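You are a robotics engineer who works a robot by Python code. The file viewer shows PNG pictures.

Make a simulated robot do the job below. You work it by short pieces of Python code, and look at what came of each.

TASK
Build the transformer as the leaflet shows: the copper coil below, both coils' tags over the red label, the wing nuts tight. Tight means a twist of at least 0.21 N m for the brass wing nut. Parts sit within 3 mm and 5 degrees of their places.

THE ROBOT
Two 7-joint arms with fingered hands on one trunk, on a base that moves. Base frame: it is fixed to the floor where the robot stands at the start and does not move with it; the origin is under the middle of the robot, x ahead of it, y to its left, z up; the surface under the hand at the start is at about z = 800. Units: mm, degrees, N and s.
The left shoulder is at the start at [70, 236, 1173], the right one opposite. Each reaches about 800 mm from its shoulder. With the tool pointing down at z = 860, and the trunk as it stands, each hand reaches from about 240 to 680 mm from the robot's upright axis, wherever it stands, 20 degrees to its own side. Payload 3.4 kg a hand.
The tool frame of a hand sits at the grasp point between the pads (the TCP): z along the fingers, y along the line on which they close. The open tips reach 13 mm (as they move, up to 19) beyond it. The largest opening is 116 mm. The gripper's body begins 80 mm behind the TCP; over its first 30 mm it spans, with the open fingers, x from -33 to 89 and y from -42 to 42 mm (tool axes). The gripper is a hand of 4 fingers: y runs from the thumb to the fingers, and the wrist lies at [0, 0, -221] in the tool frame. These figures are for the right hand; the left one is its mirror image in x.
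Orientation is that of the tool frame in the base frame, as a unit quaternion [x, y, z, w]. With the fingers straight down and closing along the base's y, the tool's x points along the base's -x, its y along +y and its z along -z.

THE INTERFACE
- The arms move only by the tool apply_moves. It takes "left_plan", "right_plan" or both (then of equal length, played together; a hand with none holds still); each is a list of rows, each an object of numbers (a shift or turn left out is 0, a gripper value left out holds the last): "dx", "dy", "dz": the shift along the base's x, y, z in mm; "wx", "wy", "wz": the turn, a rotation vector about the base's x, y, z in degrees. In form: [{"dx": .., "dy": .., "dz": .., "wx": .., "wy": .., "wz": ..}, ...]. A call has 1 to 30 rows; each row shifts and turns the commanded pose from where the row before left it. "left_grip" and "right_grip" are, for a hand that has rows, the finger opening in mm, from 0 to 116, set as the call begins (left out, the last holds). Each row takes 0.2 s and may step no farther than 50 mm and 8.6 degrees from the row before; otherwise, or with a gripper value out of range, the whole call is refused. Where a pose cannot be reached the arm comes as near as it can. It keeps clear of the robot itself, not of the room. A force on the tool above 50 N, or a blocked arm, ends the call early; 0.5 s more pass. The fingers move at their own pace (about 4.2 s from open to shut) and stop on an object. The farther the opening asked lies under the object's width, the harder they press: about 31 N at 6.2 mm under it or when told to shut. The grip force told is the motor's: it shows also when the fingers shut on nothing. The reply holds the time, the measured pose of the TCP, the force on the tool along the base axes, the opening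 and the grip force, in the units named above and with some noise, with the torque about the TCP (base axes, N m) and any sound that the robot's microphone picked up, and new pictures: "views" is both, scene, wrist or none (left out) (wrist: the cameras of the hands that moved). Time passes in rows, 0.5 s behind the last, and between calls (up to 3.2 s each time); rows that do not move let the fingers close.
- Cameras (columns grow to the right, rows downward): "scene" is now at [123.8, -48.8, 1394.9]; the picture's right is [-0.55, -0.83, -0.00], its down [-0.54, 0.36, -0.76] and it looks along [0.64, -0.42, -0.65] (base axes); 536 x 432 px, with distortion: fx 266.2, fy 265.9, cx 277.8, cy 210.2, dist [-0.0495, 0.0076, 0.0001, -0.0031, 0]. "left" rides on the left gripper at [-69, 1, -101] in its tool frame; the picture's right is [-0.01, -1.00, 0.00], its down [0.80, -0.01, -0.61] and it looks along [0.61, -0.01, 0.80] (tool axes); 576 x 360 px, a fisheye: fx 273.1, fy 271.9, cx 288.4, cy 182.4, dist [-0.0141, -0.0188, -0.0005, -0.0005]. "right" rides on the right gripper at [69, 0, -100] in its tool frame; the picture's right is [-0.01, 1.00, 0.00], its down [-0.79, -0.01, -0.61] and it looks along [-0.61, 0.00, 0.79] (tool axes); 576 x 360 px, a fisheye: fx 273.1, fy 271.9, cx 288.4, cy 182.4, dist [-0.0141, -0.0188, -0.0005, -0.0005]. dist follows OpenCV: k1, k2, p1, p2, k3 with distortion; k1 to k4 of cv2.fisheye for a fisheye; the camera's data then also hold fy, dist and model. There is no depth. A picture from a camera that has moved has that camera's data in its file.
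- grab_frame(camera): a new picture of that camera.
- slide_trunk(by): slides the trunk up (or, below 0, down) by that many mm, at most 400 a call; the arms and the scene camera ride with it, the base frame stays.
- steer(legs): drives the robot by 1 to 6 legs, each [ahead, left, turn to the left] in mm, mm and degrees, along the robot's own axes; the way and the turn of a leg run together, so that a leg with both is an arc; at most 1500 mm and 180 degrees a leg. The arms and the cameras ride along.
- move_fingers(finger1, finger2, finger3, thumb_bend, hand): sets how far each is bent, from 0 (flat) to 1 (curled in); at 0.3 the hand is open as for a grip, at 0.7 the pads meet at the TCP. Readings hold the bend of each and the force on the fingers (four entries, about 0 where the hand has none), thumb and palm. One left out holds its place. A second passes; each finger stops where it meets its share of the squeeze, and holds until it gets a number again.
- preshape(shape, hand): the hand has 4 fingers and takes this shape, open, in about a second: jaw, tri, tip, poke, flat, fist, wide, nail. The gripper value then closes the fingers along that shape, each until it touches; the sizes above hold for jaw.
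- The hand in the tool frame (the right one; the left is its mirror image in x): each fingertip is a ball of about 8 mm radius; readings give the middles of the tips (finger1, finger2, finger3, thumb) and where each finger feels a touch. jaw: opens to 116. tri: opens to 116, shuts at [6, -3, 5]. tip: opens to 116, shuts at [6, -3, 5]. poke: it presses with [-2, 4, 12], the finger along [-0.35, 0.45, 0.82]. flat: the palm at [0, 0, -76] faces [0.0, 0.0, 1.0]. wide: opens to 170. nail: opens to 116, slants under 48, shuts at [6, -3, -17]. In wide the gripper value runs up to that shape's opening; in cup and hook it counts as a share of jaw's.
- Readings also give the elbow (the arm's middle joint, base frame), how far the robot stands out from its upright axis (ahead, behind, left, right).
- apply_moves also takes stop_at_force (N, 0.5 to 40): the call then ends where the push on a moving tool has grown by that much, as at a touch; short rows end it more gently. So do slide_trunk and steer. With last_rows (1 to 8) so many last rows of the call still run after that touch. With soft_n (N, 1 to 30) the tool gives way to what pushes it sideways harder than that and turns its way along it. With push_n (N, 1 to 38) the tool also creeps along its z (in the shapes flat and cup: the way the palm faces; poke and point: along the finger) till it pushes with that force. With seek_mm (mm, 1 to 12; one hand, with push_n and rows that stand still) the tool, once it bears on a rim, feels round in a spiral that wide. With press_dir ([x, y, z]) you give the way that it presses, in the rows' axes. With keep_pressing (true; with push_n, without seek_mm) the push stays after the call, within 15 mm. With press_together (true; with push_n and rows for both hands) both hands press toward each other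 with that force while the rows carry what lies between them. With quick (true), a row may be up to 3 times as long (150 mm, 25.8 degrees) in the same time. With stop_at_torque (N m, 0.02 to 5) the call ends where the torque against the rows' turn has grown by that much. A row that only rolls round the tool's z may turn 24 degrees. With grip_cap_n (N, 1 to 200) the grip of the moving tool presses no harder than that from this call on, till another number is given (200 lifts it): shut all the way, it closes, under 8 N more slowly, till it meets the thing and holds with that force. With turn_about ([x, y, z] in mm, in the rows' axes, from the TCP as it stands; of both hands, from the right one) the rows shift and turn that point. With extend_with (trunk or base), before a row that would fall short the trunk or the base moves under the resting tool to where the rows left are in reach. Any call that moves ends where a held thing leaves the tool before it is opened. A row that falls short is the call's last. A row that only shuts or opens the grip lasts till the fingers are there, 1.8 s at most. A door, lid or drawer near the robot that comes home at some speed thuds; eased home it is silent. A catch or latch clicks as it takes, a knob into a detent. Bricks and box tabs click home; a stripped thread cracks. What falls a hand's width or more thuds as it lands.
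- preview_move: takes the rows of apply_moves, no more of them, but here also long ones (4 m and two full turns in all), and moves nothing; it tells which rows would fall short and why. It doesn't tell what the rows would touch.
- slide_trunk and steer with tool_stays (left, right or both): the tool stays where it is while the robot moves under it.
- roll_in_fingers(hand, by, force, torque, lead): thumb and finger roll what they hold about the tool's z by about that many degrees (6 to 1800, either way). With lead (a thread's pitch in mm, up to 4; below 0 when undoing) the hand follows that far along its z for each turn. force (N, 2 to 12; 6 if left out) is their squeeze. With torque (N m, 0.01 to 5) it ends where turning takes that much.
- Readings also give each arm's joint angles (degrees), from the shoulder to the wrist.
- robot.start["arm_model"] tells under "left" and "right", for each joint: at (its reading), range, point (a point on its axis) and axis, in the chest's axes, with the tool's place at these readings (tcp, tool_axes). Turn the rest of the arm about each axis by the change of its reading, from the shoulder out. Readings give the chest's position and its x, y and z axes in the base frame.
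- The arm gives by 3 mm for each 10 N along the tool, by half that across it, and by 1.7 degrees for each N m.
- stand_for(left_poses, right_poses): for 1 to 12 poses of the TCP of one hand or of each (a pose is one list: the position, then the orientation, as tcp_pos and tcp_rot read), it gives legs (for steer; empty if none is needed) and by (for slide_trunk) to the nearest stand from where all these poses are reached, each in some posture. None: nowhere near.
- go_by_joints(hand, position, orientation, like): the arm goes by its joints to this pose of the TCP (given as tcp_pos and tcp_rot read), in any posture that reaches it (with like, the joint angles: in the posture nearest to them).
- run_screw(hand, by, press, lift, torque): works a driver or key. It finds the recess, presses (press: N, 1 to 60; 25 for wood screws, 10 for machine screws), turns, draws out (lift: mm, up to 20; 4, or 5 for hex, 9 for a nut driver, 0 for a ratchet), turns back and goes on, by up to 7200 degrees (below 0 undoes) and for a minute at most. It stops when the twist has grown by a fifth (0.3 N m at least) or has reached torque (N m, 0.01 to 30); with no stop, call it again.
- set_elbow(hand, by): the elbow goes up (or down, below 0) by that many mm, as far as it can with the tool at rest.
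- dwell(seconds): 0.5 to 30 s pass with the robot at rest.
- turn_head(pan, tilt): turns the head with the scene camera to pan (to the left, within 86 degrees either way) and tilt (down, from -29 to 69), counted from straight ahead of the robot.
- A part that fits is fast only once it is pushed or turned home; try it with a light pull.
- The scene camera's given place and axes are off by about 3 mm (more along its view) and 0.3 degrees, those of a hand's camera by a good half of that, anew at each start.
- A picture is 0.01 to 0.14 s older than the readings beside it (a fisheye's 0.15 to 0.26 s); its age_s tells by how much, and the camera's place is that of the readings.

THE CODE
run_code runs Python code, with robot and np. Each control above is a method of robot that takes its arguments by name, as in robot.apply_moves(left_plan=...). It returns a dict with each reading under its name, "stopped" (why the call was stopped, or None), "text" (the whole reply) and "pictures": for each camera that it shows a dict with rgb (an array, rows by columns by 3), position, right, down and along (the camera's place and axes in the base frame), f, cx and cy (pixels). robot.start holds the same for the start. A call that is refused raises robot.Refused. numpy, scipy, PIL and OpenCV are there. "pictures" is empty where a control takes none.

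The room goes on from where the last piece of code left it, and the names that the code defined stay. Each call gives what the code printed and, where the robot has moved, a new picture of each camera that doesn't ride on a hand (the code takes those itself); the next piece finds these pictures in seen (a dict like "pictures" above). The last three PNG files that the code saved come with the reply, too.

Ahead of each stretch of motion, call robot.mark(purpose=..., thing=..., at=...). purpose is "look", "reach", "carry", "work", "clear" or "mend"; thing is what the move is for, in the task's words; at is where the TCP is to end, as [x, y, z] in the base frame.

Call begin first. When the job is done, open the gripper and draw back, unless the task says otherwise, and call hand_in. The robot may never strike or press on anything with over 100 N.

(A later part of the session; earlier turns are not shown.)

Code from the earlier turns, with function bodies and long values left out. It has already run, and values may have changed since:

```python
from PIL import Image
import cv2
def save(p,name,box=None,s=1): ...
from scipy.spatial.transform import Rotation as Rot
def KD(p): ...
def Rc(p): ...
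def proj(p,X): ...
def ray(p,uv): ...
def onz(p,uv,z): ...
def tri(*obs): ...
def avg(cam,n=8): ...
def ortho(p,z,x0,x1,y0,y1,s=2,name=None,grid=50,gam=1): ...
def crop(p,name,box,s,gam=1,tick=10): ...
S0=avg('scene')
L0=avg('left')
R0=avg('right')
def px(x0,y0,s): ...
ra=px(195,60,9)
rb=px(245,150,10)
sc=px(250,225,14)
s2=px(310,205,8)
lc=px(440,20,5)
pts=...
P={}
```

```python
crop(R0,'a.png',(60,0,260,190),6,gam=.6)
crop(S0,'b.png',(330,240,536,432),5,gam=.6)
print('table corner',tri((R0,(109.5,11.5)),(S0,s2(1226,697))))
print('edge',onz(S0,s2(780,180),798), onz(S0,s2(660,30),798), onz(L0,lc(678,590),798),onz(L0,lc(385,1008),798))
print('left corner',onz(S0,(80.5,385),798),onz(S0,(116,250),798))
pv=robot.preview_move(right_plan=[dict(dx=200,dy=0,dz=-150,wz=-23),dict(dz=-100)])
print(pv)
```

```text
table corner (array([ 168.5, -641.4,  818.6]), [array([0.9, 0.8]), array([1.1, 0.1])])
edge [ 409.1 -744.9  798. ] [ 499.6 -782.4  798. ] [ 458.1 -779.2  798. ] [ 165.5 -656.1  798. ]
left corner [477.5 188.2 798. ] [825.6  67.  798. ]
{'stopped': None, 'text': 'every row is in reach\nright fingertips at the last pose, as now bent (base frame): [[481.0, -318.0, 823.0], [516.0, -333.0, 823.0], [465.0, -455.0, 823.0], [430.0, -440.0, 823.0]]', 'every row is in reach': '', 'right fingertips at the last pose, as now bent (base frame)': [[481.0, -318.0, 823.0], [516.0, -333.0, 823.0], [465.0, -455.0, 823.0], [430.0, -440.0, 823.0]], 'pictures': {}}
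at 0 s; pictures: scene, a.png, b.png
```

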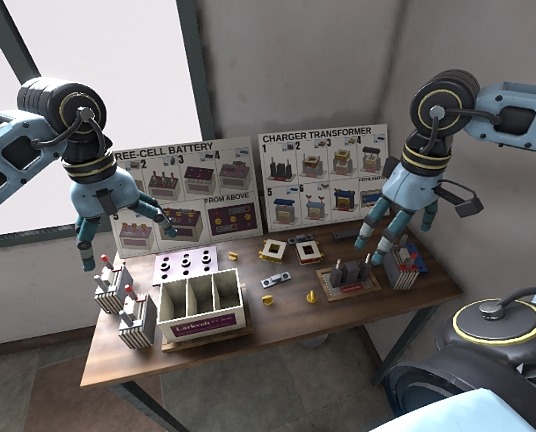

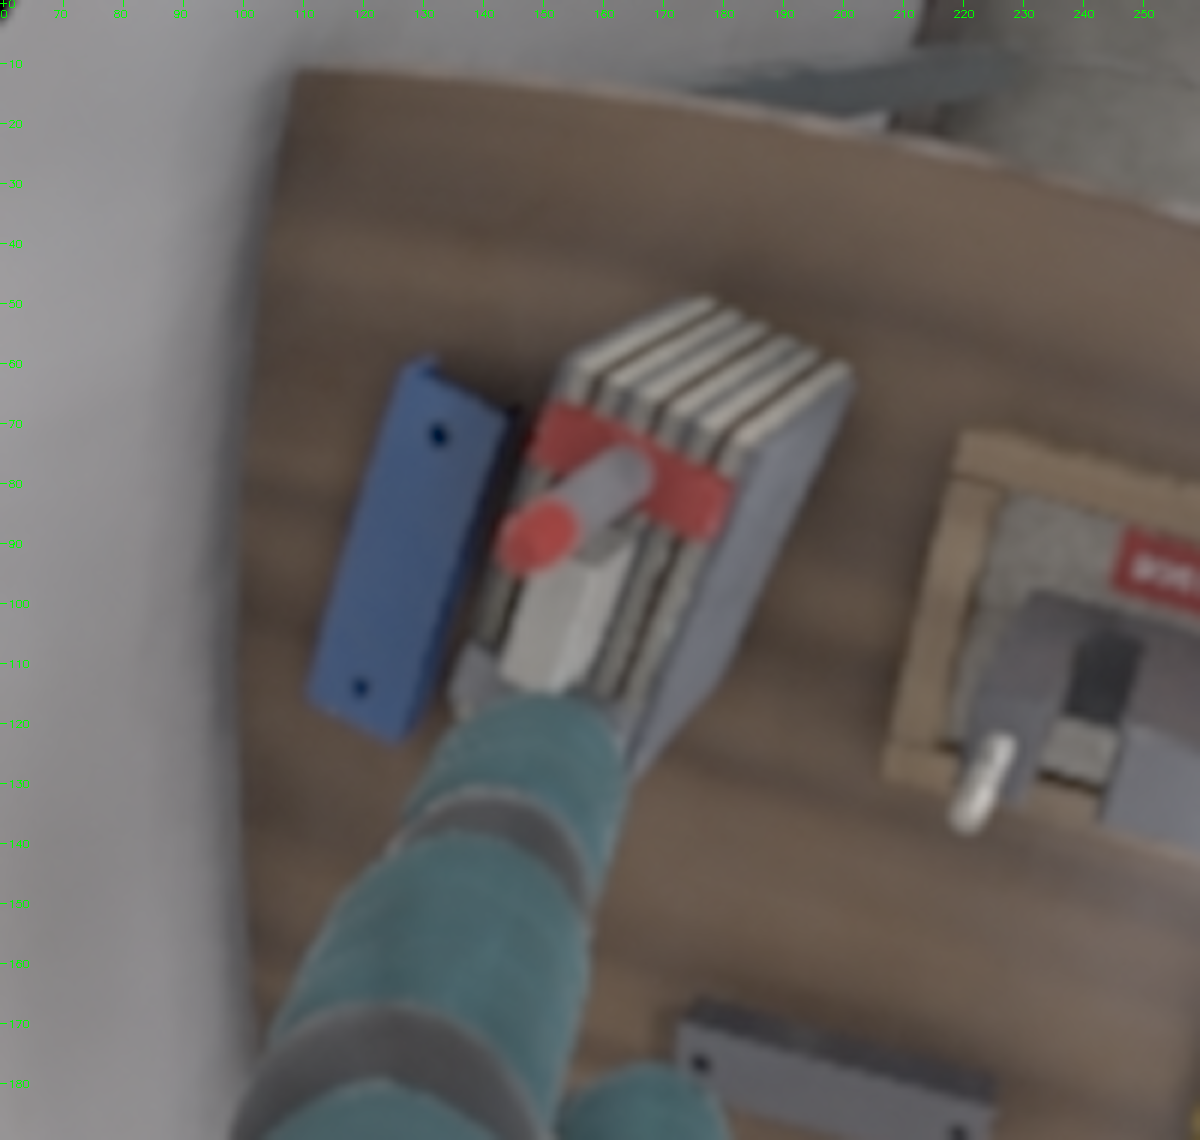

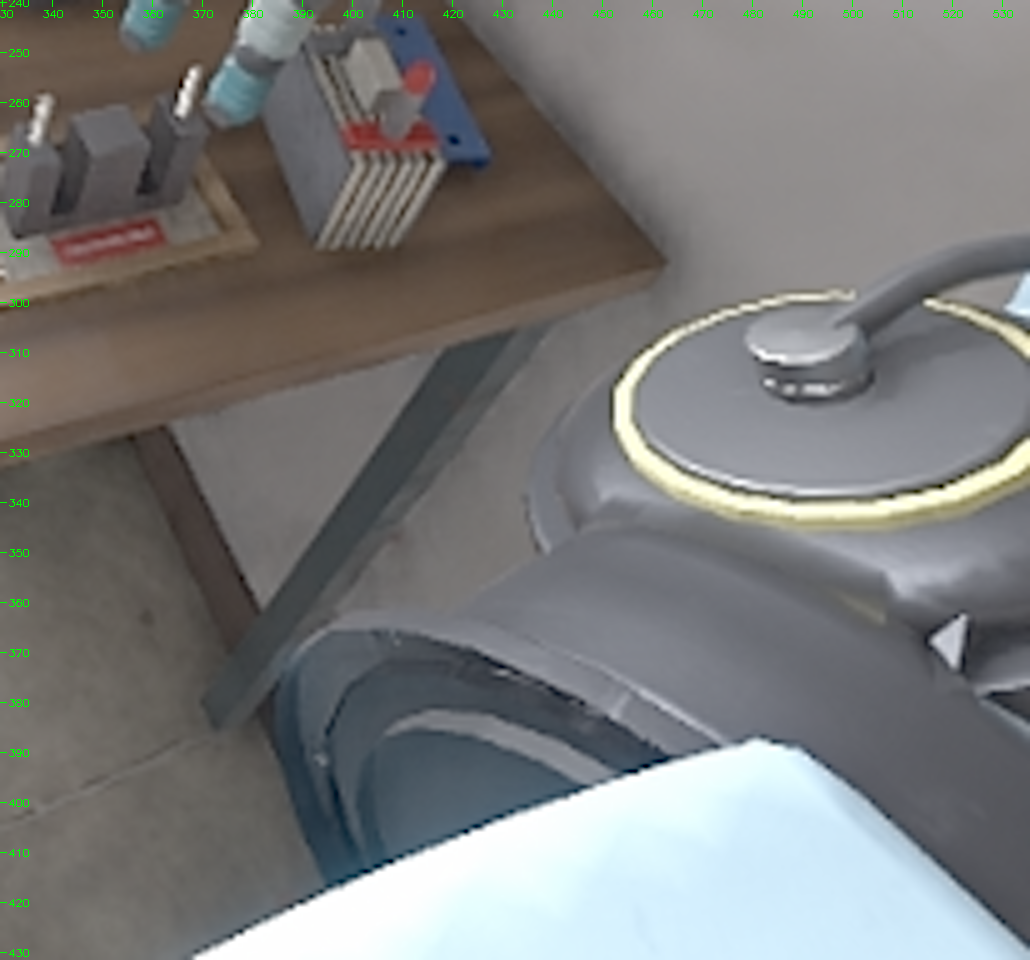

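```python
TH=np.radians(-20.2); A_=np.array([np.cos(TH),np.sin(TH),0]);B_=np.array([-np.sin(TH),np.cos(TH),0])
def tb(X): return np.array([np.dot(X,A_),np.dot(X,B_),X[2]])
sb=px(330,240,5); rr=px(60,0,6)
for n,X in [('skirt',onz(S0,sb(130,436),0)),('skirt',onz(S0,sb(272,745),0)),('skirtR',onz(R0,rr(950,25),0)),('corner',onz(R0,rr(297,70),798)),('edge',np.array([409.1,-744.9,798])),('leftc',np.array([477.5,188.2,798])),('elbow',np.array([-21.6,-459.4,1298])),('leg',onz(S0,sb(215,730),0))]:
    print(n,X,tb(X))
for n,o in {'strap1':[(R0,rr(438,434)),(S0,s2(885,503))],'strap2':[(R0,rr(360,688)),(S0,s2(801,330)),(L0,lc(537,778))],
 'bar1':[(R0,rr(700,1062)),(S0,s2(212,244)),(L0,lc(499,459))],'bar2':[(R0,rr(958,1133)),(L0,lc(560,542))],
 'redpost':[(R0,rr(537,538)),(S0,s2(832,400)),(L0,lc(468,1038))],'greypost':[(S0,s2(762,245)),(L0,lc(555,945))],
 'packtop_nl':[(R0,rr(750,450)),(S0,s2(740,540)),(L0,lc(388,968))],'packtop_nr':[(R0,rr(565,358)),(S0,s2(876,535))],'packbot_nl':[(R0,rr(850,370)),(S0,s2(665,678)),(L0,lc(318,868))]}.items():
    X,e=tri(*o);P[n]=X;print(n,X,tb(X),e)
for uv in [(438,434),(360,688),(400,368),(510,415),(305,698),(405,745)]:
    X=onz(R0,rr(*uv),810);print(X,tb(X))
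for uv in [(850,370),(705,295),(720,685)]:
    X=onz(R0,rr(*uv),798);print('pack',X,tb(X))
```

```text
skirt [ 456.  -771.9    0. ] [ 694.5 -567.     0. ]
skirt [ 168.2 -666.5    0. ] [ 388.  -567.4    0. ]
skirtR [ 169.3 -677.9    0. ] [ 392.9 -577.8    0. ]
corner [ 163.6 -658.8  798. ] [ 381.  -561.8  798. ]
edge [ 409.1 -744.9  798. ] [ 641.2 -557.8  798. ]
leftc [477.5 188.2 798. ] [383.1 341.5 798. ]
elbow [ -21.6 -459.4 1298. ] [ 138.4 -438.6 1298. ]
leg [ 207.1 -632.3    0. ] [ 412.7 -521.8    0. ]
strap1 [ 274.8 -614.2  820.4] [ 470.  -481.5  820.4] [array([0.9, 2.3]), array([1.4, 0.8])]
strap2 [ 341.  -660.6  815.8] [ 548.1 -502.2  815.8] [array([1.1, 1.6]), array([1.1, 1.2]), array([ 0.7, -0.1])]
bar1 [ 498.6 -567.4  780.4] [ 663.8 -360.3  780.4] [array([18.3,  3.2]), array([12.1,  1.1]), array([ 3.9, -4.1])]
bar2 [ 474.9 -505.7  852.4] [ 620.4 -310.6  852.4] [array([-3.8,  6.2]), array([-4.4,  0.7])]
redpost [ 277.9 -531.9  923. ] [ 444.5 -403.3  923. ] [array([1.5, 3. ]), array([1.6, 1.4]), array([ 0.5, -0.1])]
greypost [ 330.7 -561.9  925.9] [ 504.4 -413.1  925.9] [array([-0.2,  1.1]), array([1. , 0.2])]
packtop_nl [ 277.  -508.2  875.3] [ 435.5 -381.3  875.3] [array([0.8, 1.6]), array([0.7, 1.4]), array([ 0.9, -0. ])]
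packtop_nr [ 253.1 -543.2  879.7] [ 425.1 -422.4  879.7] [array([1.1, 2.9]), array([1.6, 0.9])]
packbot_nl [ 277.1 -507.7  805.1] [ 435.4 -380.8  805.1] [array([1.3, 1.9]), array([1.5, 0.8]), array([ 0.3, -0.3])]
[ 273.  -621.6  810. ] [ 470.9 -489.1  810. ]
[ 340.1 -666.4  810. ] [ 549.3 -508.   810. ]
[ 253.3 -629.7  810. ] [ 455.2 -503.6  810. ]
[ 271.7 -599.1  810. ] [ 461.9 -468.4  810. ]
[ 340.5 -687.4  810. ] [ 557.  -527.6  810. ]
[ 359.  -656.1  810. ] [ 563.5 -491.7  810. ]
pack [ 275.4 -511.7  798. ] [ 435.2 -385.1  798. ]
pack [ 251.6 -546.5  798. ] [ 424.8 -426.1  798. ]
pack [ 355.9 -559.4  798. ] [ 527.1 -402.1  798. ]
at 0 s; pictures: none, as the robot has not moved
```

```python
ST={'r':robot.start}
R_DOWN=Rot.from_quat([0,1,0,0])
def ori(yaw): return Rot.from_euler('z',yaw,degrees=True)*R_DOWN
def pose(h='right',r=None):
    r=r or ST['r']; return np.array(r[h+'_tcp_pos'],float),Rot.from_quat(r[h+'_tcp_rot'])
YAW={'right':0.,'left':0.}
def yaw_of(R,near=0):
    y=R.apply([0,1,0]); a=np.degrees(np.arctan2(y[1],y[0]))-90
    return a+360*np.round((near-a)/360)
def show(r,h='right',full=False):
    ST['r']=r
    p,R=pose(h); YAW[h]=yaw_of(R,YAW[h])
    if full: print(r['text']); return
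    print('t',r['clock'],'stop',r['stopped'],'pos',p,'yaw %.1f'%YAW[h],'z',np.round(R.apply([0,0,1]),4).tolist(),'F',r[h+'_force'],'T',r[h+'_torque'],'w',r[h+'_gripper_width'],'g',r[h+'_grasp_force'])
    print('  tips',r[h+'_fingertips'],'ff',r[h+'_finger forces'],'bend',r[h+'_bend'],'q',r[h+'_joint angles'])
    known=set(robot.start.keys())
    ex={k:v for k,v in r.items() if k not in known}
    if ex: print('  ',ex)
def rows_for(wps,h='right',v=40,w=8.2,rnd=25,off=(0,0,0),tilt=None,ease=True):
    """wps: list of (x,y,z,yaw) for the tool point off; rounded corners"""
    p0,R0_=pose(h); y0=yaw_of(R0_,YAW[h]); off=np.array(off,float)
    W=np.array([[*(p0+R0_.apply(off)),y0]]+[list(x) for x in wps],float)
    pts=[W[0]]
    for i in range(1,len(W)-1):
        a,b,c=W[i-1],W[i],W[i+1]
        la=max(np.linalg.norm((b-a)[:3]),1e-6);lc_=max(np.linalg.norm((c-b)[:3]),1e-6)
        s=b+(a-b)*min(.5,rnd/la);e=b+(c-b)*min(.5,rnd/lc_)
        for t in np.linspace(0,1,12): pts.append((1-t)**2*s+2*t*(1-t)*b+t*t*e)
    pts.append(W[-1]);pts=np.array(pts);d=np.diff(pts,axis=0)
    c=np.concatenate([[0],np.cumsum(np.maximum(np.linalg.norm(d[:,:3],axis=1)/v,abs(d[:,3])/w)+1e-9)])
    L=c[-1]
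    if ease and L>1.5:
        n=int(np.ceil(L+1)); ws=np.ones(n); ws[0]=ws[-1]=.5
    else:
        n=max(1,int(np.ceil(L))); ws=np.ones(n)
    s=np.cumsum(ws)/ws.sum()*L
    Q=np.stack([np.interp(s,c,pts[:,k]) for k in range(4)],1)
    e0=(R0_*ori(y0).inv()).as_rotvec(); e1=np.zeros(3) if tilt is None else np.radians(tilt)
    rows=[];pp,RR=p0,R0_
    for q,si in zip(Q,s/L):
        R=Rot.from_rotvec(e0*(1-si)+e1*si)*ori(q[3]); p=q[:3]-R.apply(off)
        dv=p-pp;wv=(R*RR.inv()).as_rotvec(degrees=True)
        rows.append(dict(dx=float(dv[0]),dy=float(dv[1]),dz=float(dv[2]),wx=float(wv[0]),wy=float(wv[1]),wz=float(wv[2])));pp,RR=p,R
    return rows
def go(wps,h='right',grip=None,v=40,w=8.2,rnd=25,off=(0,0,0),tilt=None,check=True,**kw):
    rows=rows_for(wps,h,v,w,rnd,off,tilt)
    assert len(rows)<=30,len(rows)
    if check:
        pv=robot.preview_move(**{h+'_plan':rows})
        if 'every row is in reach' not in pv['text']:
            print(pv['text']); raise RuntimeError('not in reach')
    if grip is not None: kw[h+'_grip']=grip
    r=robot.apply_moves(**{h+'_plan':rows},**kw); show(r,h); return r
def shot(cam='right',n=6):
    p=avg(cam,n); p['cam']=cam; p['read']=ST['r']; return p
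for p,c in((S0,'scene'),(L0,'left'),(R0,'right')): p['cam']=c;p['read']=robot.start
robot.mark(purpose='reach',thing='copper coil',at=[475,-390,815])
show(robot.preshape(shape='tip',hand='right'))
r=go([(372,-400,985,75)],grip=90)
R1=shot();S1=shot('scene')
crop(R1,'a.png',(0,0,576,360),2,gam=.7,tick=50)
print({k:v for k,v in R1.items() if k not in('rgb','read')})
```

```text
t 0.9 stop None pos [ 273.8 -387.5 1077.9] yaw -0.0 z [-0.002, 0.002, -1.0] F [-0.7, 0.2, -0.3] T [0.0, 0.0, -0.01] w 115.7 g 0.0
  tips [[19.3, 65.9, 5.2], [-18.8, 66.1, 5.4], [-19.2, -65.8, 4.9], [19.5, -65.8, 5.1]] ff [0.0, 0.1, 0.0, 0.0, 0.0, 0.0] bend [0.3, 0.3, 0.3, 0.3] q [45.4, 127.7, -30.2, 133.6, -57.1, 86.9, 108.8]
t 4.5 stop None pos [ 371.4 -397.6  984.9] yaw 75.2 z [-0.0016, -0.0012, -1.0] F [0.8, 0.0, -0.7] T [0.04, 0.0, 0.01] w 91.3 g 0.1
  tips [[19.5, 52.7, 5.1], [-18.4, 53.1, 4.2], [-19.6, -53.7, 4.9], [19.2, -52.6, 4.5]] ff [0.0, 0.0, 0.0, 0.0, 0.1, 0.0] bend [0.39, 0.39, 0.39, 0.39] q [29.5, 95.7, -25.4, 119.7, -83.8, 91.1, 42.0]
   {"right joints allow a turn about the tool's z of": [130.0, -210.0]}
{'position': array([ 352.5, -465. , 1085.7]), 'right': array([-1. ,  0.3,  0. ]), 'down': array([0.2, 0.8, 0.6]), 'along': array([ 0.2,  0.6, -0.8]), 'f': 273.1, 'cx': 288.4, 'cy': 182.4, 'fy': 271.9, 'dist': array([-0., -0., -0., -0.]), 'model': 'fisheye', 'age_s': 0.167, 'cam': 'right'}
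at 4 s; pictures: scene, a.png
```

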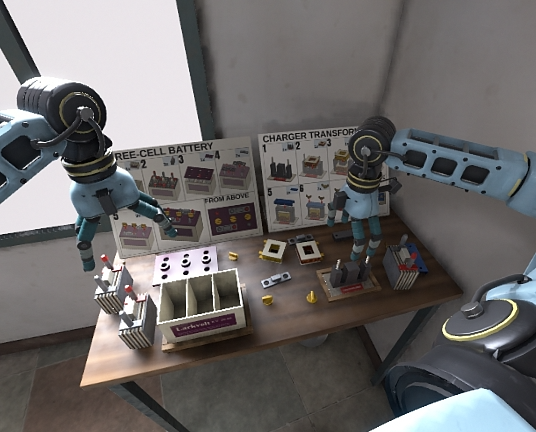

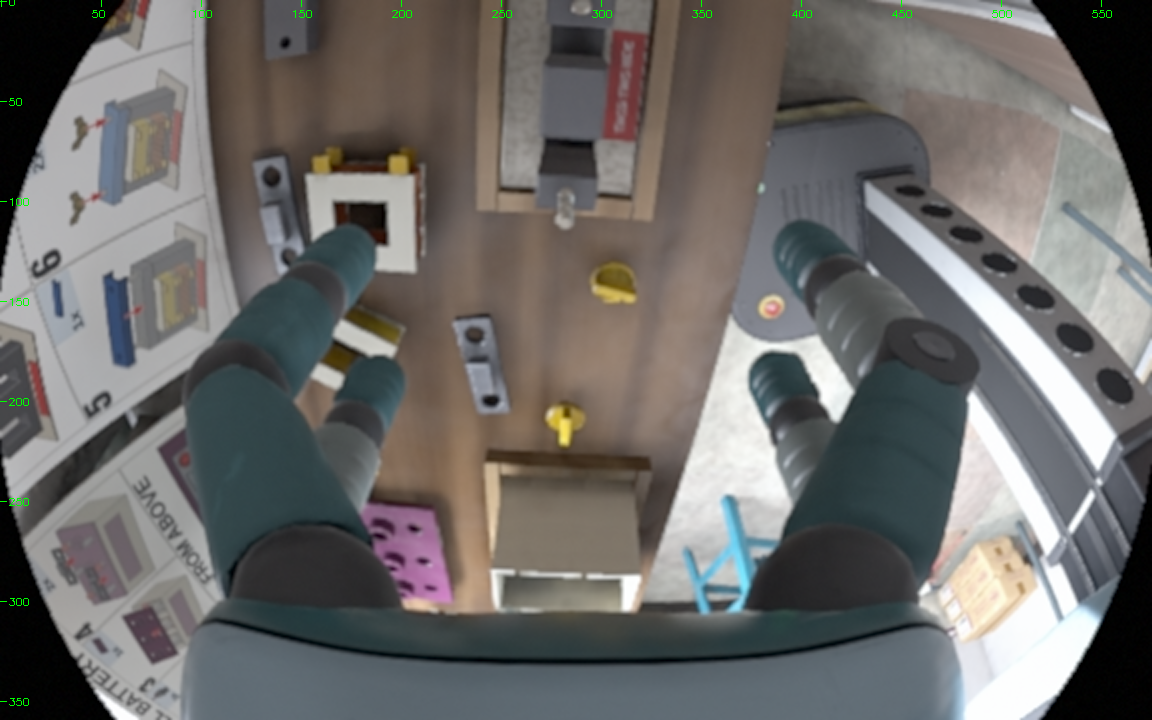

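```python
ortho(R1,820,440,560,-460,-340,8,'a.png',grid=20,gam=.8)
ortho(R1,865,310,420,-490,-360,8,'b.png',grid=20,gam=.8)
crop(S1,'c.png',(320,180,440,300),9,gam=.6)
```

```text
at 4 s; pictures: a.png, b.png, c.png
```

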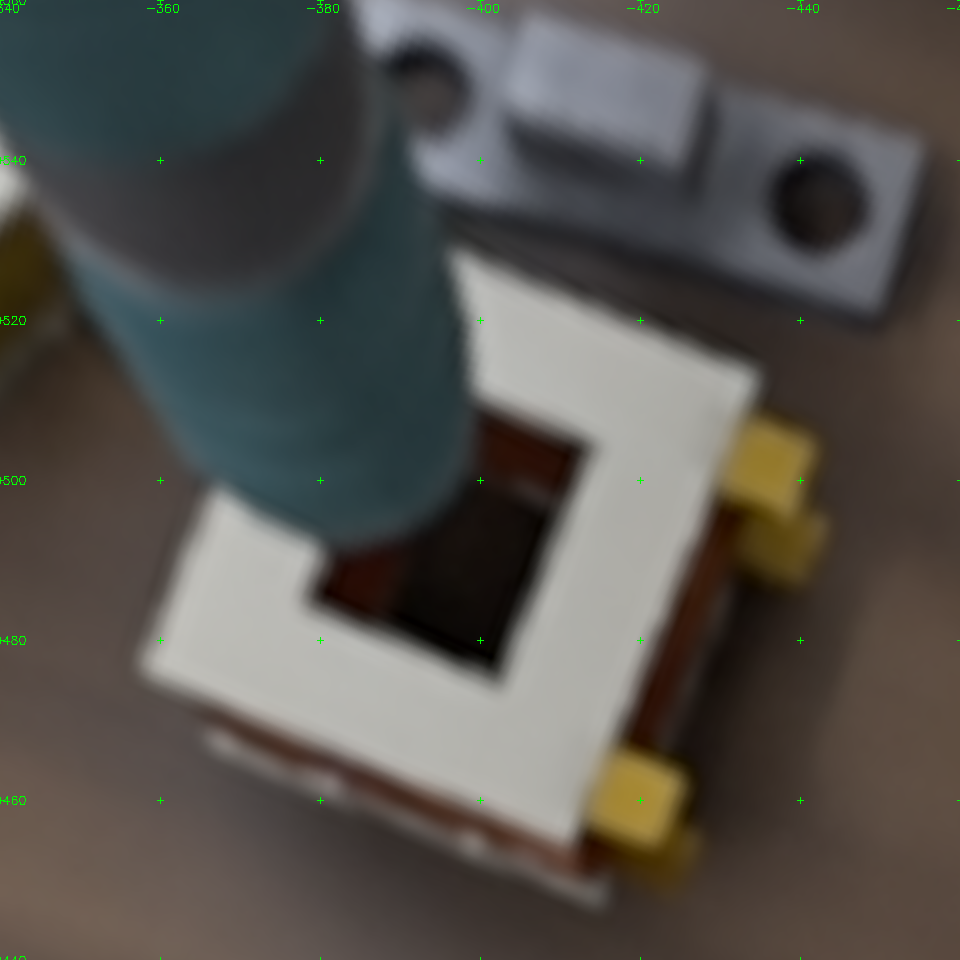

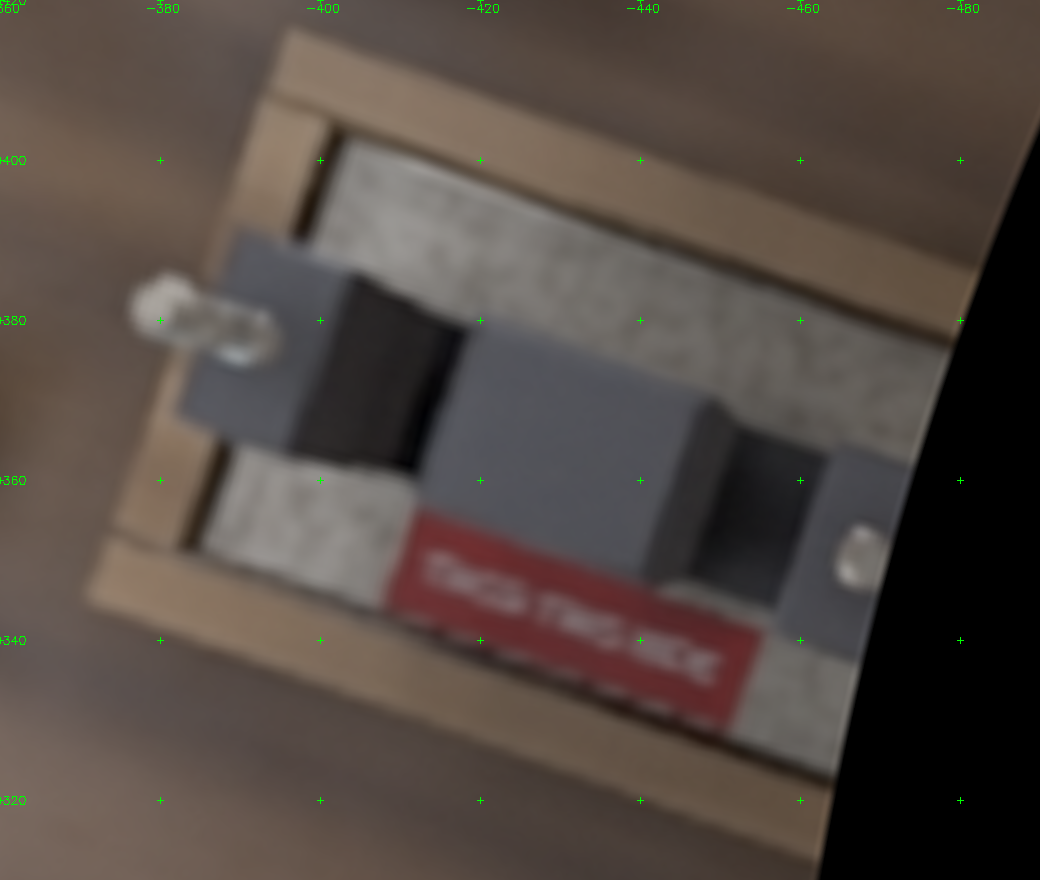

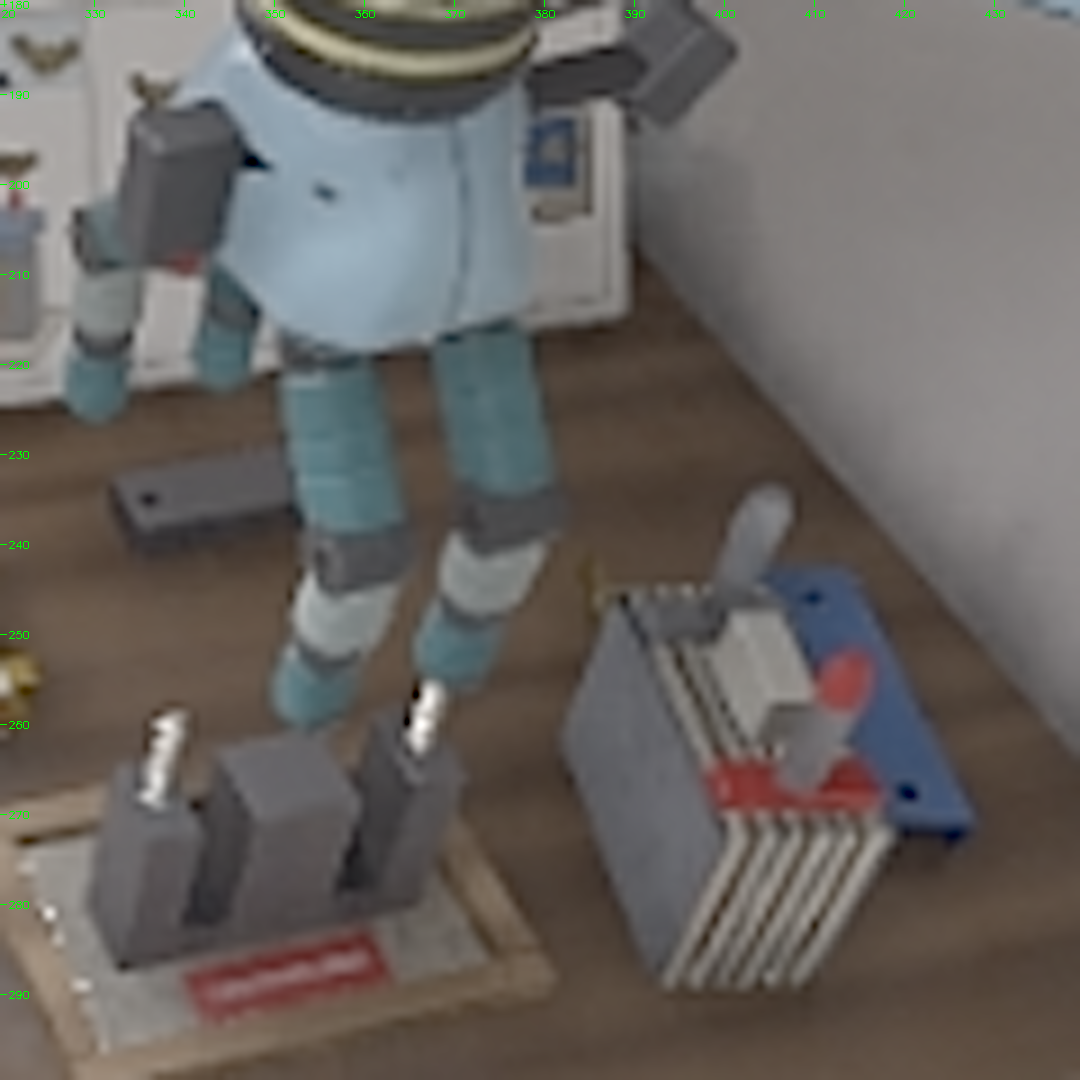

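```python
r=go([(462,-389,930,145),(473.7,-388,872,157.5)],grip=76)
R2=shot();S2=shot('scene')
crop(R2,'a.png',(0,0,576,360),2,gam=.7,tick=50)
ortho(R2,820,440,560,-460,-340,8,'b.png',grid=20,gam=.8)
```

```text
t 7.4 stop None pos [ 473.3 -389.7  871. ] yaw 157.6 z [-0.0094, 0.0039, -0.9999] F [0.2, 1.0, 0.6] T [0.0, 0.01, 0.0] w 76.7 g 0.1
  tips [[19.7, 45.8, 4.3], [-19.3, 45.5, 5.3], [-18.7, -45.4, 4.3], [19.0, -45.6, 5.4]] ff [0.0, 0.0, 0.0, 0.0, 0.1, 0.0] bend [0.44, 0.44, 0.44, 0.44] q [39.0, 61.9, -38.0, 93.7, -111.0, 95.9, -47.2]
   {"right joints allow a turn about the tool's z of": [230.0, -120.0]}
at 7 s; pictures: scene, a.png, b.png
```

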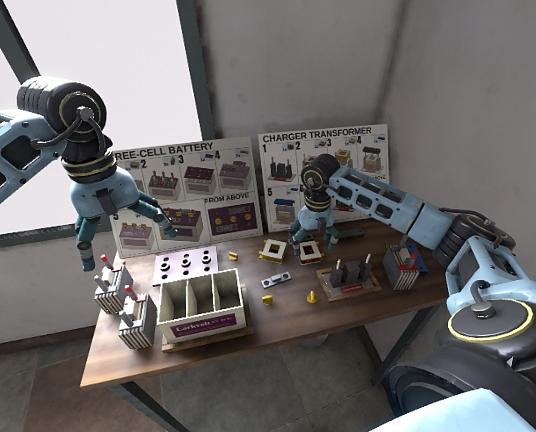

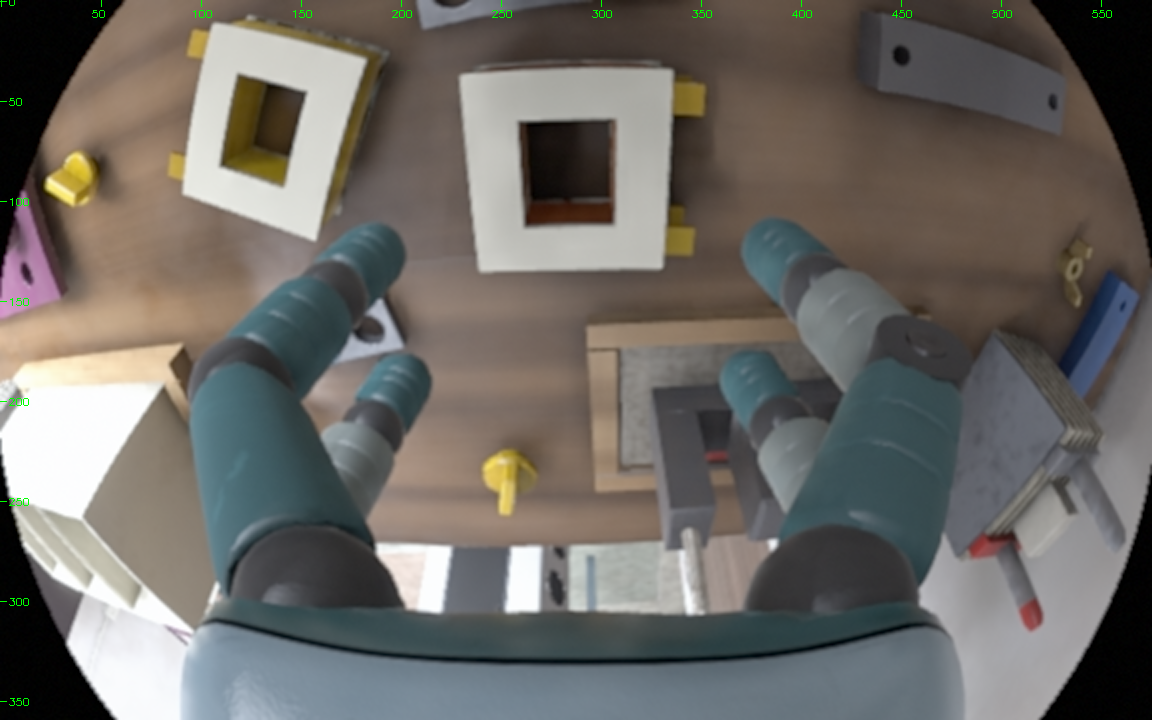

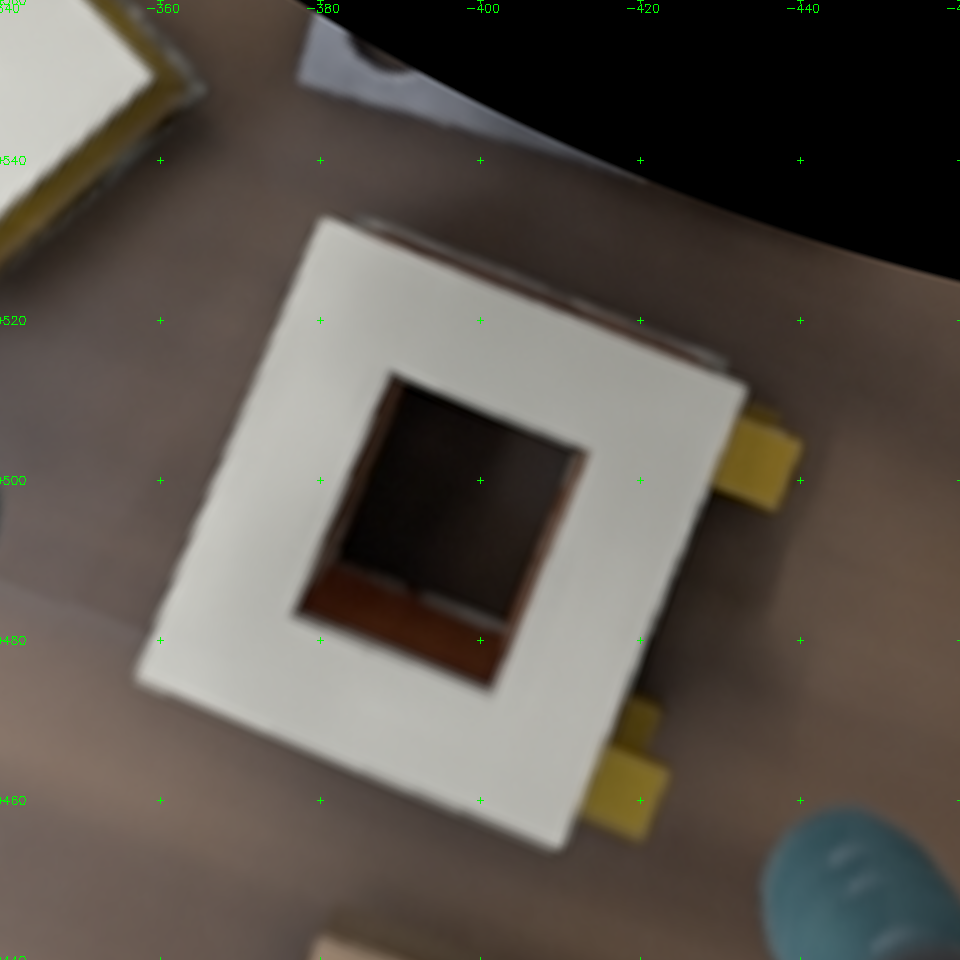

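```python
from scipy.optimize import least_squares
from scipy.ndimage import map_coordinates, gaussian_filter1d
fr=[robot.grab_frame(camera='right')['pictures']['right'] for i in range(6)]
print([f['position'].tolist() for f in fr],[f['along'].tolist() for f in fr])
CAL={'right':np.zeros(6),'left':np.zeros(6),'scene':np.zeros(6)}
def cor(p,c=None,e=None):
    c=CAL[p['cam']] if c is None else c
    if e is not None: c=c+e
    q=dict(p); M=Rc(p); q['position']=p['position']+c[:3]@M
    M2=Rot.from_rotvec(c[3:],degrees=True).as_matrix()@M
    q['right'],q['down'],q['along']=M2; return q
def rect(cx,cy,z,ang,w,h,ox=0,oy=0):
    a=np.radians(ang);u=np.array([np.cos(a),np.sin(a),0]);v=np.array([-np.sin(a),np.cos(a),0]);c=np.array([cx,cy,z])+ox*u+oy*v
    C=[c+u*w/2+v*h/2,c-u*w/2+v*h/2,c-u*w/2-v*h/2,c+u*w/2-v*h/2]
    return [(C[i],C[(i+1)%4]) for i in range(4)]   # +v, -u, -v, +u
def find_edges(p,E,idx,rng=3,thr=4):
    im=np.asarray(p['rgb'],float); out=[]
    for i in idx:
        t0,t1=.12,.88
        if isinstance(i,tuple): i,t0,t1=i
        a,b=E[i]; L=np.linalg.norm(proj(p,a)-proj(p,b))*(t1-t0)
        for t in np.linspace(t0,t1,int(np.clip(L/2,3,12))):
            X=a+(b-a)*t;u=proj(p,X);d=proj(p,X+(b-a)*.01)-u;d/=np.linalg.norm(d);n=np.array([-d[1],d[0]])
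            if not(3<u[0]<im.shape[1]-4 and 3<u[1]<im.shape[0]-4): continue
            s=np.arange(-rng-1,rng+1.01,.1)
            prof=np.mean([[map_coordinates(im[...,c],[u[1]+s*n[1]+k*d[1],u[0]+s*n[0]+k*d[0]],order=1) for c in range(3)] for k in(-1,0,1)],0)
            g=np.linalg.norm(gaussian_filter1d(prof,6,axis=1,order=1),axis=0)*10/1.73
            j=10+np.argmax(g[10:-10])
            if j<=10 or j>=len(s)-11 or g[j]<thr: continue
            out.append((i,t,u+s[j]*n,n))
    return out
def eres(p,E,obs):
    if not obs: return np.zeros(0)
    X=np.array([E[i][0]+(E[i][1]-E[i][0])*t for i,t,_,_ in obs])
    return np.sum((proj(p,X)-np.array([o[2] for o in obs]))*np.array([o[3] for o in obs]),1)
def overlay(p,E,name,box,s,obs=None,gam=.7,pts=None):
    im=crop(p,None,box,s,gam,tick=20)
    f=lambda u:tuple(np.round((np.array(u)-box[:2]+.5)*s*16).astype(int).tolist())
    for a,b in E:
        U=proj(p,a+(b-a)*np.linspace(0,1,8)[:,None])
        for k in range(7): cv2.line(im,f(U[k]),f(U[k+1]),(0,255,255),1,cv2.LINE_AA,4)
    for o in obs or []: cv2.circle(im,f(o[2]),24,(255,0,0),-1,cv2.LINE_AA,4)
    for X in pts if pts is not None else []: cv2.circle(im,f(proj(p,X)),32,(255,0,255),-1,cv2.LINE_AA,4)
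    if name: Image.fromarray(im).save(name)
    return im
def model(m):
    cu=m[0:3];ye=m[3:6];zc,W,H,w,h=m[6:11];co=m[11:15];lw,lh,gap=m[15:18]
    return rect(cu[0],cu[1],zc,cu[2],W,H)+rect(cu[0],cu[1],zc,cu[2],w,h)+rect(ye[0],ye[1],zc,ye[2],W,H)+rect(ye[0],ye[1],zc,ye[2],w,h)+rect(*co,lw,lh)+rect(*co,15,lh,gap+7.5)+rect(*co,15,lh,-gap-7.5)
m0=np.array([493.5,-395.5,-22.5,552,-319,-50.3,820,62,57,32,27,364,-429.5,865,70,30,25,32.5])
views=[(R0,list(range(16))+[18,17,19,22]),(R1,[1,2,5,6,16,18,19,20,21,22,23,24,26,27]),(R2,list(range(16))),(S0,list(range(16))),(L0,list(range(16)))]
x=np.concatenate([m0,np.zeros(18),np.zeros(6*len(views))]); ci={'right':18,'scene':24,'left':30}
def cam_x(x,k): p=views[k][0]; return cor(p,x[ci[p['cam']]:ci[p['cam']]+6],x[36+6*k:42+6*k])
for it,rng in enumerate([3,2,1.5]):
    OB=[find_edges(cam_x(x,k),model(x),v[1],rng) for k,v in enumerate(views)]
    def f(x):
        E=model(x)
        return np.concatenate([eres(cam_x(x,k),E,OB[k])/.4 for k in range(len(views))]+[x[18:24]/([1.8]*3+[.2]*3),x[24:30]/([3]*3+[.3]*3),x[30:36]/([1.8]*3+[.2]*3),x[36:]/np.tile([.2]*3+[.05]*3,len(views))])
    so=least_squares(f,x,loss='soft_l1');x=so.x
np.set_printoptions(precision=2)
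sd=np.sqrt(np.diag(np.linalg.inv(so.jac.T@so.jac)))
print(x[:18],sd[:18]);print(x[18:36].reshape(3,6),sd[18:24]);print(x[36:].reshape(-1,6))
print([np.median(abs(eres(cam_x(x,k),model(x),OB[k]))).round(2) for k in range(len(views))])
overlay(cam_x(x,1),model(x),'a.png',(140,0,340,140),6,OB[1])
overlay(cam_x(x,0),model(x),'b.png',(200,90,360,240),7,OB[0]);
```

```text
[[536.6, -416.4, 970.2], [536.6, -416.4, 970.2], [536.6, -416.4, 970.2], [536.6, -416.4, 970.2], [536.6, -416.4, 970.2], [536.6, -416.4, 970.2]] [[-0.5663, 0.2402, -0.7884], [-0.5663, 0.2402, -0.7884], [-0.5663, 0.2402, -0.7884], [-0.5663, 0.2402, -0.7884], [-0.5663, 0.2402, -0.7884], [-0.5663, 0.2402, -0.7884]]
[ 492.68 -396.01  -22.24  551.14 -317.71  -48.58  820.27   62.81   57.9    32.61   26.82  362.04 -429.75  867.79   70.01   30.97   25.64   31.78] [0.51 0.48 0.22 0.64 0.61 0.24 1.9  0.26 0.22 0.15 0.12 0.41 0.45 2.   0.24 0.25 0.17 0.17]
[[ 0.63  0.72 -0.87  0.   -0.1  -0.38]
 [ 0.12  0.81 -5.67  0.28 -0.07  0.01]
 [ 1.73 -1.06  1.34  0.09 -0.06  0.22]] [0.6  1.34 1.42 0.12 0.14 0.17]
[[-0.01  0.03 -0.04  0.02 -0.05  0.09]
 [ 0.01 -0.02  0.08 -0.02 -0.01 -0.04]
 [ 0.    0.01 -0.05  0.    0.06 -0.03]
 [ 0.    0.   -0.01  0.01 -0.    0.  ]
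 [ 0.02 -0.01  0.01  0.01 -0.    0.01]]
[np.float64(0.23), np.float64(0.16), np.float64(0.1), np.float64(0.1), np.float64(0.19)]
at 7 s; pictures: a.png, b.png
```

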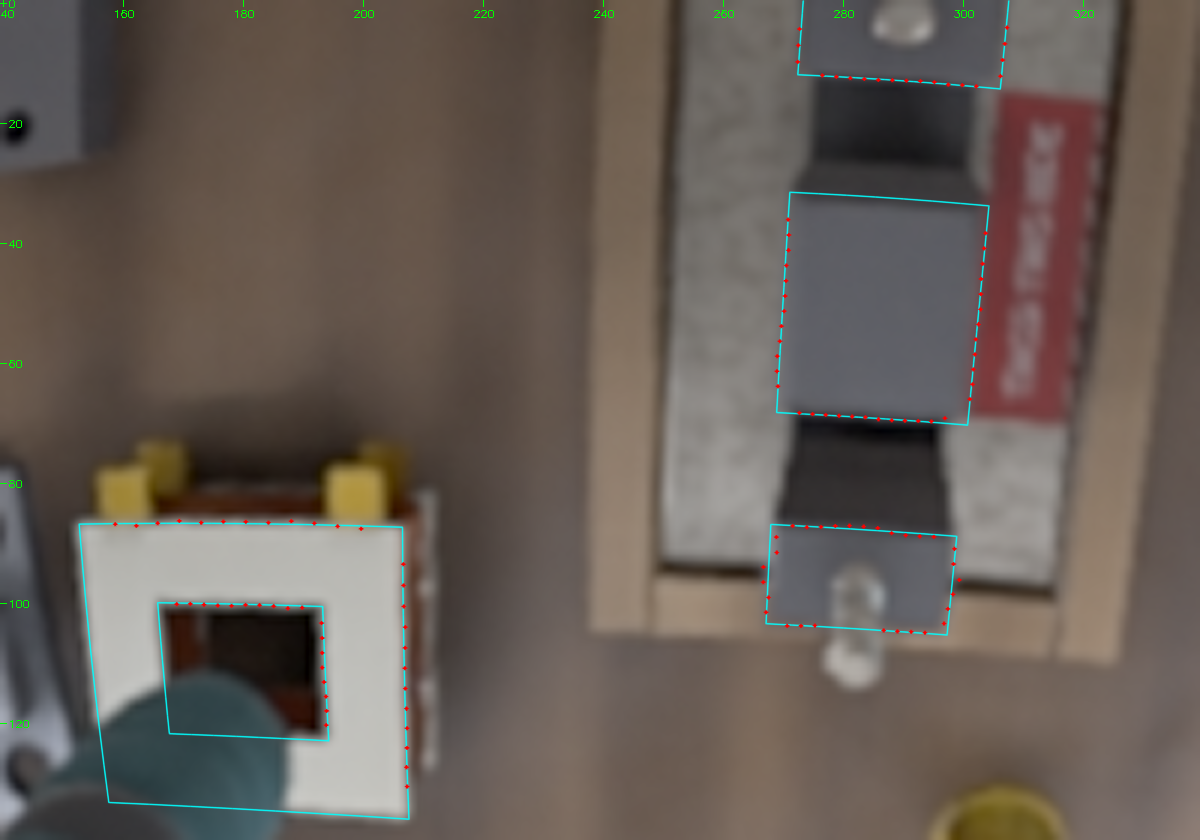

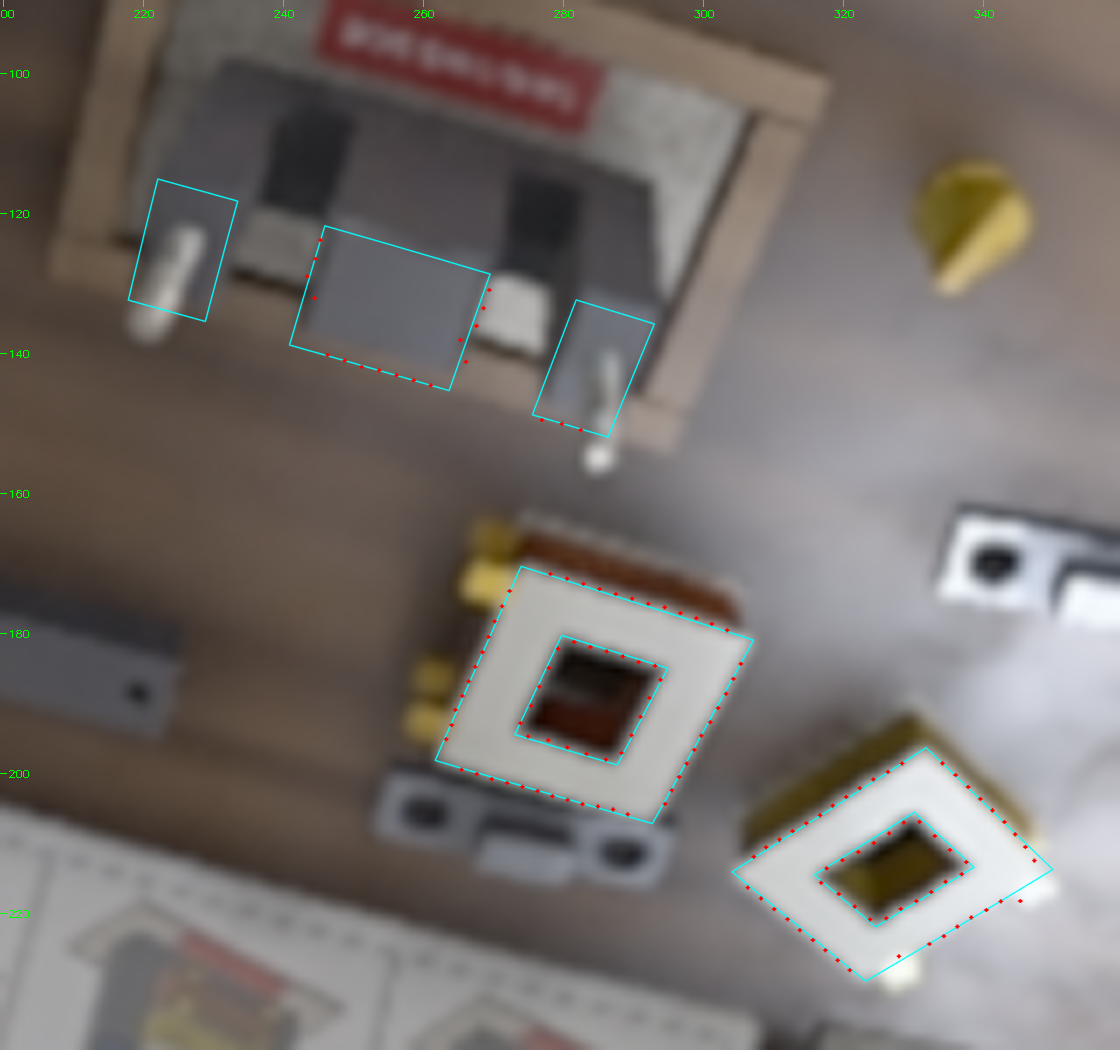

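```python
CAL['right']=x[18:24].copy();CAL['scene']=x[24:30].copy();CAL['left']=x[30:36].copy();M1=x[:18].copy()
for p in (R0,R1,R2):
    t,R=pose('right',p['read']); print(R.inv().apply(p['position']-t),np.round(R.inv().apply(Rc(p)),4).tolist())
robot.mark(purpose='reach',thing='copper coil',at=[472.3,-387.7,816])
r=go([(492.7,-396,816,157.7)],off=(22,0,0),v=20)
show(robot.apply_moves(right_plan=[{}],right_grip=50))
R3=shot()
crop(R3,'a.png',(0,0,576,360),2,gam=.7,tick=50);
```

```text
[ 69.9   -0.3  -98.56] [[-0.008, 1.0, -0.0003], [-0.7939, -0.0066, -0.6081], [-0.6081, -0.0047, 0.7939]]
[  70.15    1.19 -100.69] [[-0.0104, 1.0, 0.0008], [-0.7945, -0.0077, -0.6073], [-0.6072, -0.007, 0.7945]]
[ 67.68   0.59 -99.9 ] [[-0.0099, 1.0, 0.0007], [-0.7946, -0.0075, -0.607], [-0.607, -0.0066, 0.7946]]
t 8.8 stop None pos [ 474.2 -384.9  832.1] yaw 157.7 z [-0.0077, -0.0392, -0.9992] F [5.2, 3.1, 33.3] T [-1.45, 1.0, 0.13] w 76.3 g 0.0
  tips [[19.7, 46.6, 5.0], [-18.8, 47.7, 3.1], [-18.7, -45.4, 4.3], [19.0, -45.6, 5.4]] ff [3.8, 29.4, 0.0, 0.0, 0.0, 0.0] bend [0.43, 0.42, 0.44, 0.44] q [37.1, 59.2, -41.3, 90.9, -115.9, 91.6, -47.1]
   {'right_touch': [[18.9, 46.7, 11.0], [-15.9, 52.7, 10.8], None, None], "right joints allow a turn about the tool's z of": [240.0, -120.0]}
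t 10.7 stop None pos [ 476.1 -380.   832.2] yaw 157.5 z [-0.0024, -0.0016, -1.0] F [5.9, 9.2, 32.4] T [-0.25, 0.7, -0.14] w 47.8 g 0.0
  tips [[19.2, 33.3, 3.8], [-19.0, 18.0, 0.3], [-19.3, -32.9, 5.1], [18.3, -32.6, 5.0]] ff [0.0, 32.6, 0.0, 0.1, 0.0, 0.1] bend [0.53, 0.65, 0.53, 0.53] q [36.4, 59.5, -40.4, 90.7, -114.0, 90.4, -47.6]
   {'left_mean force': [0.06, 0.08, -0.19], 'right_mean force': [2.1, 0.16, 30.83], 'right_touch': [None, [-17.3, 18.6, 9.2], None, None], "right joints allow a turn about the tool's z of": [240.0, -120.0]}
at 11 s; pictures: scene, a.png
```

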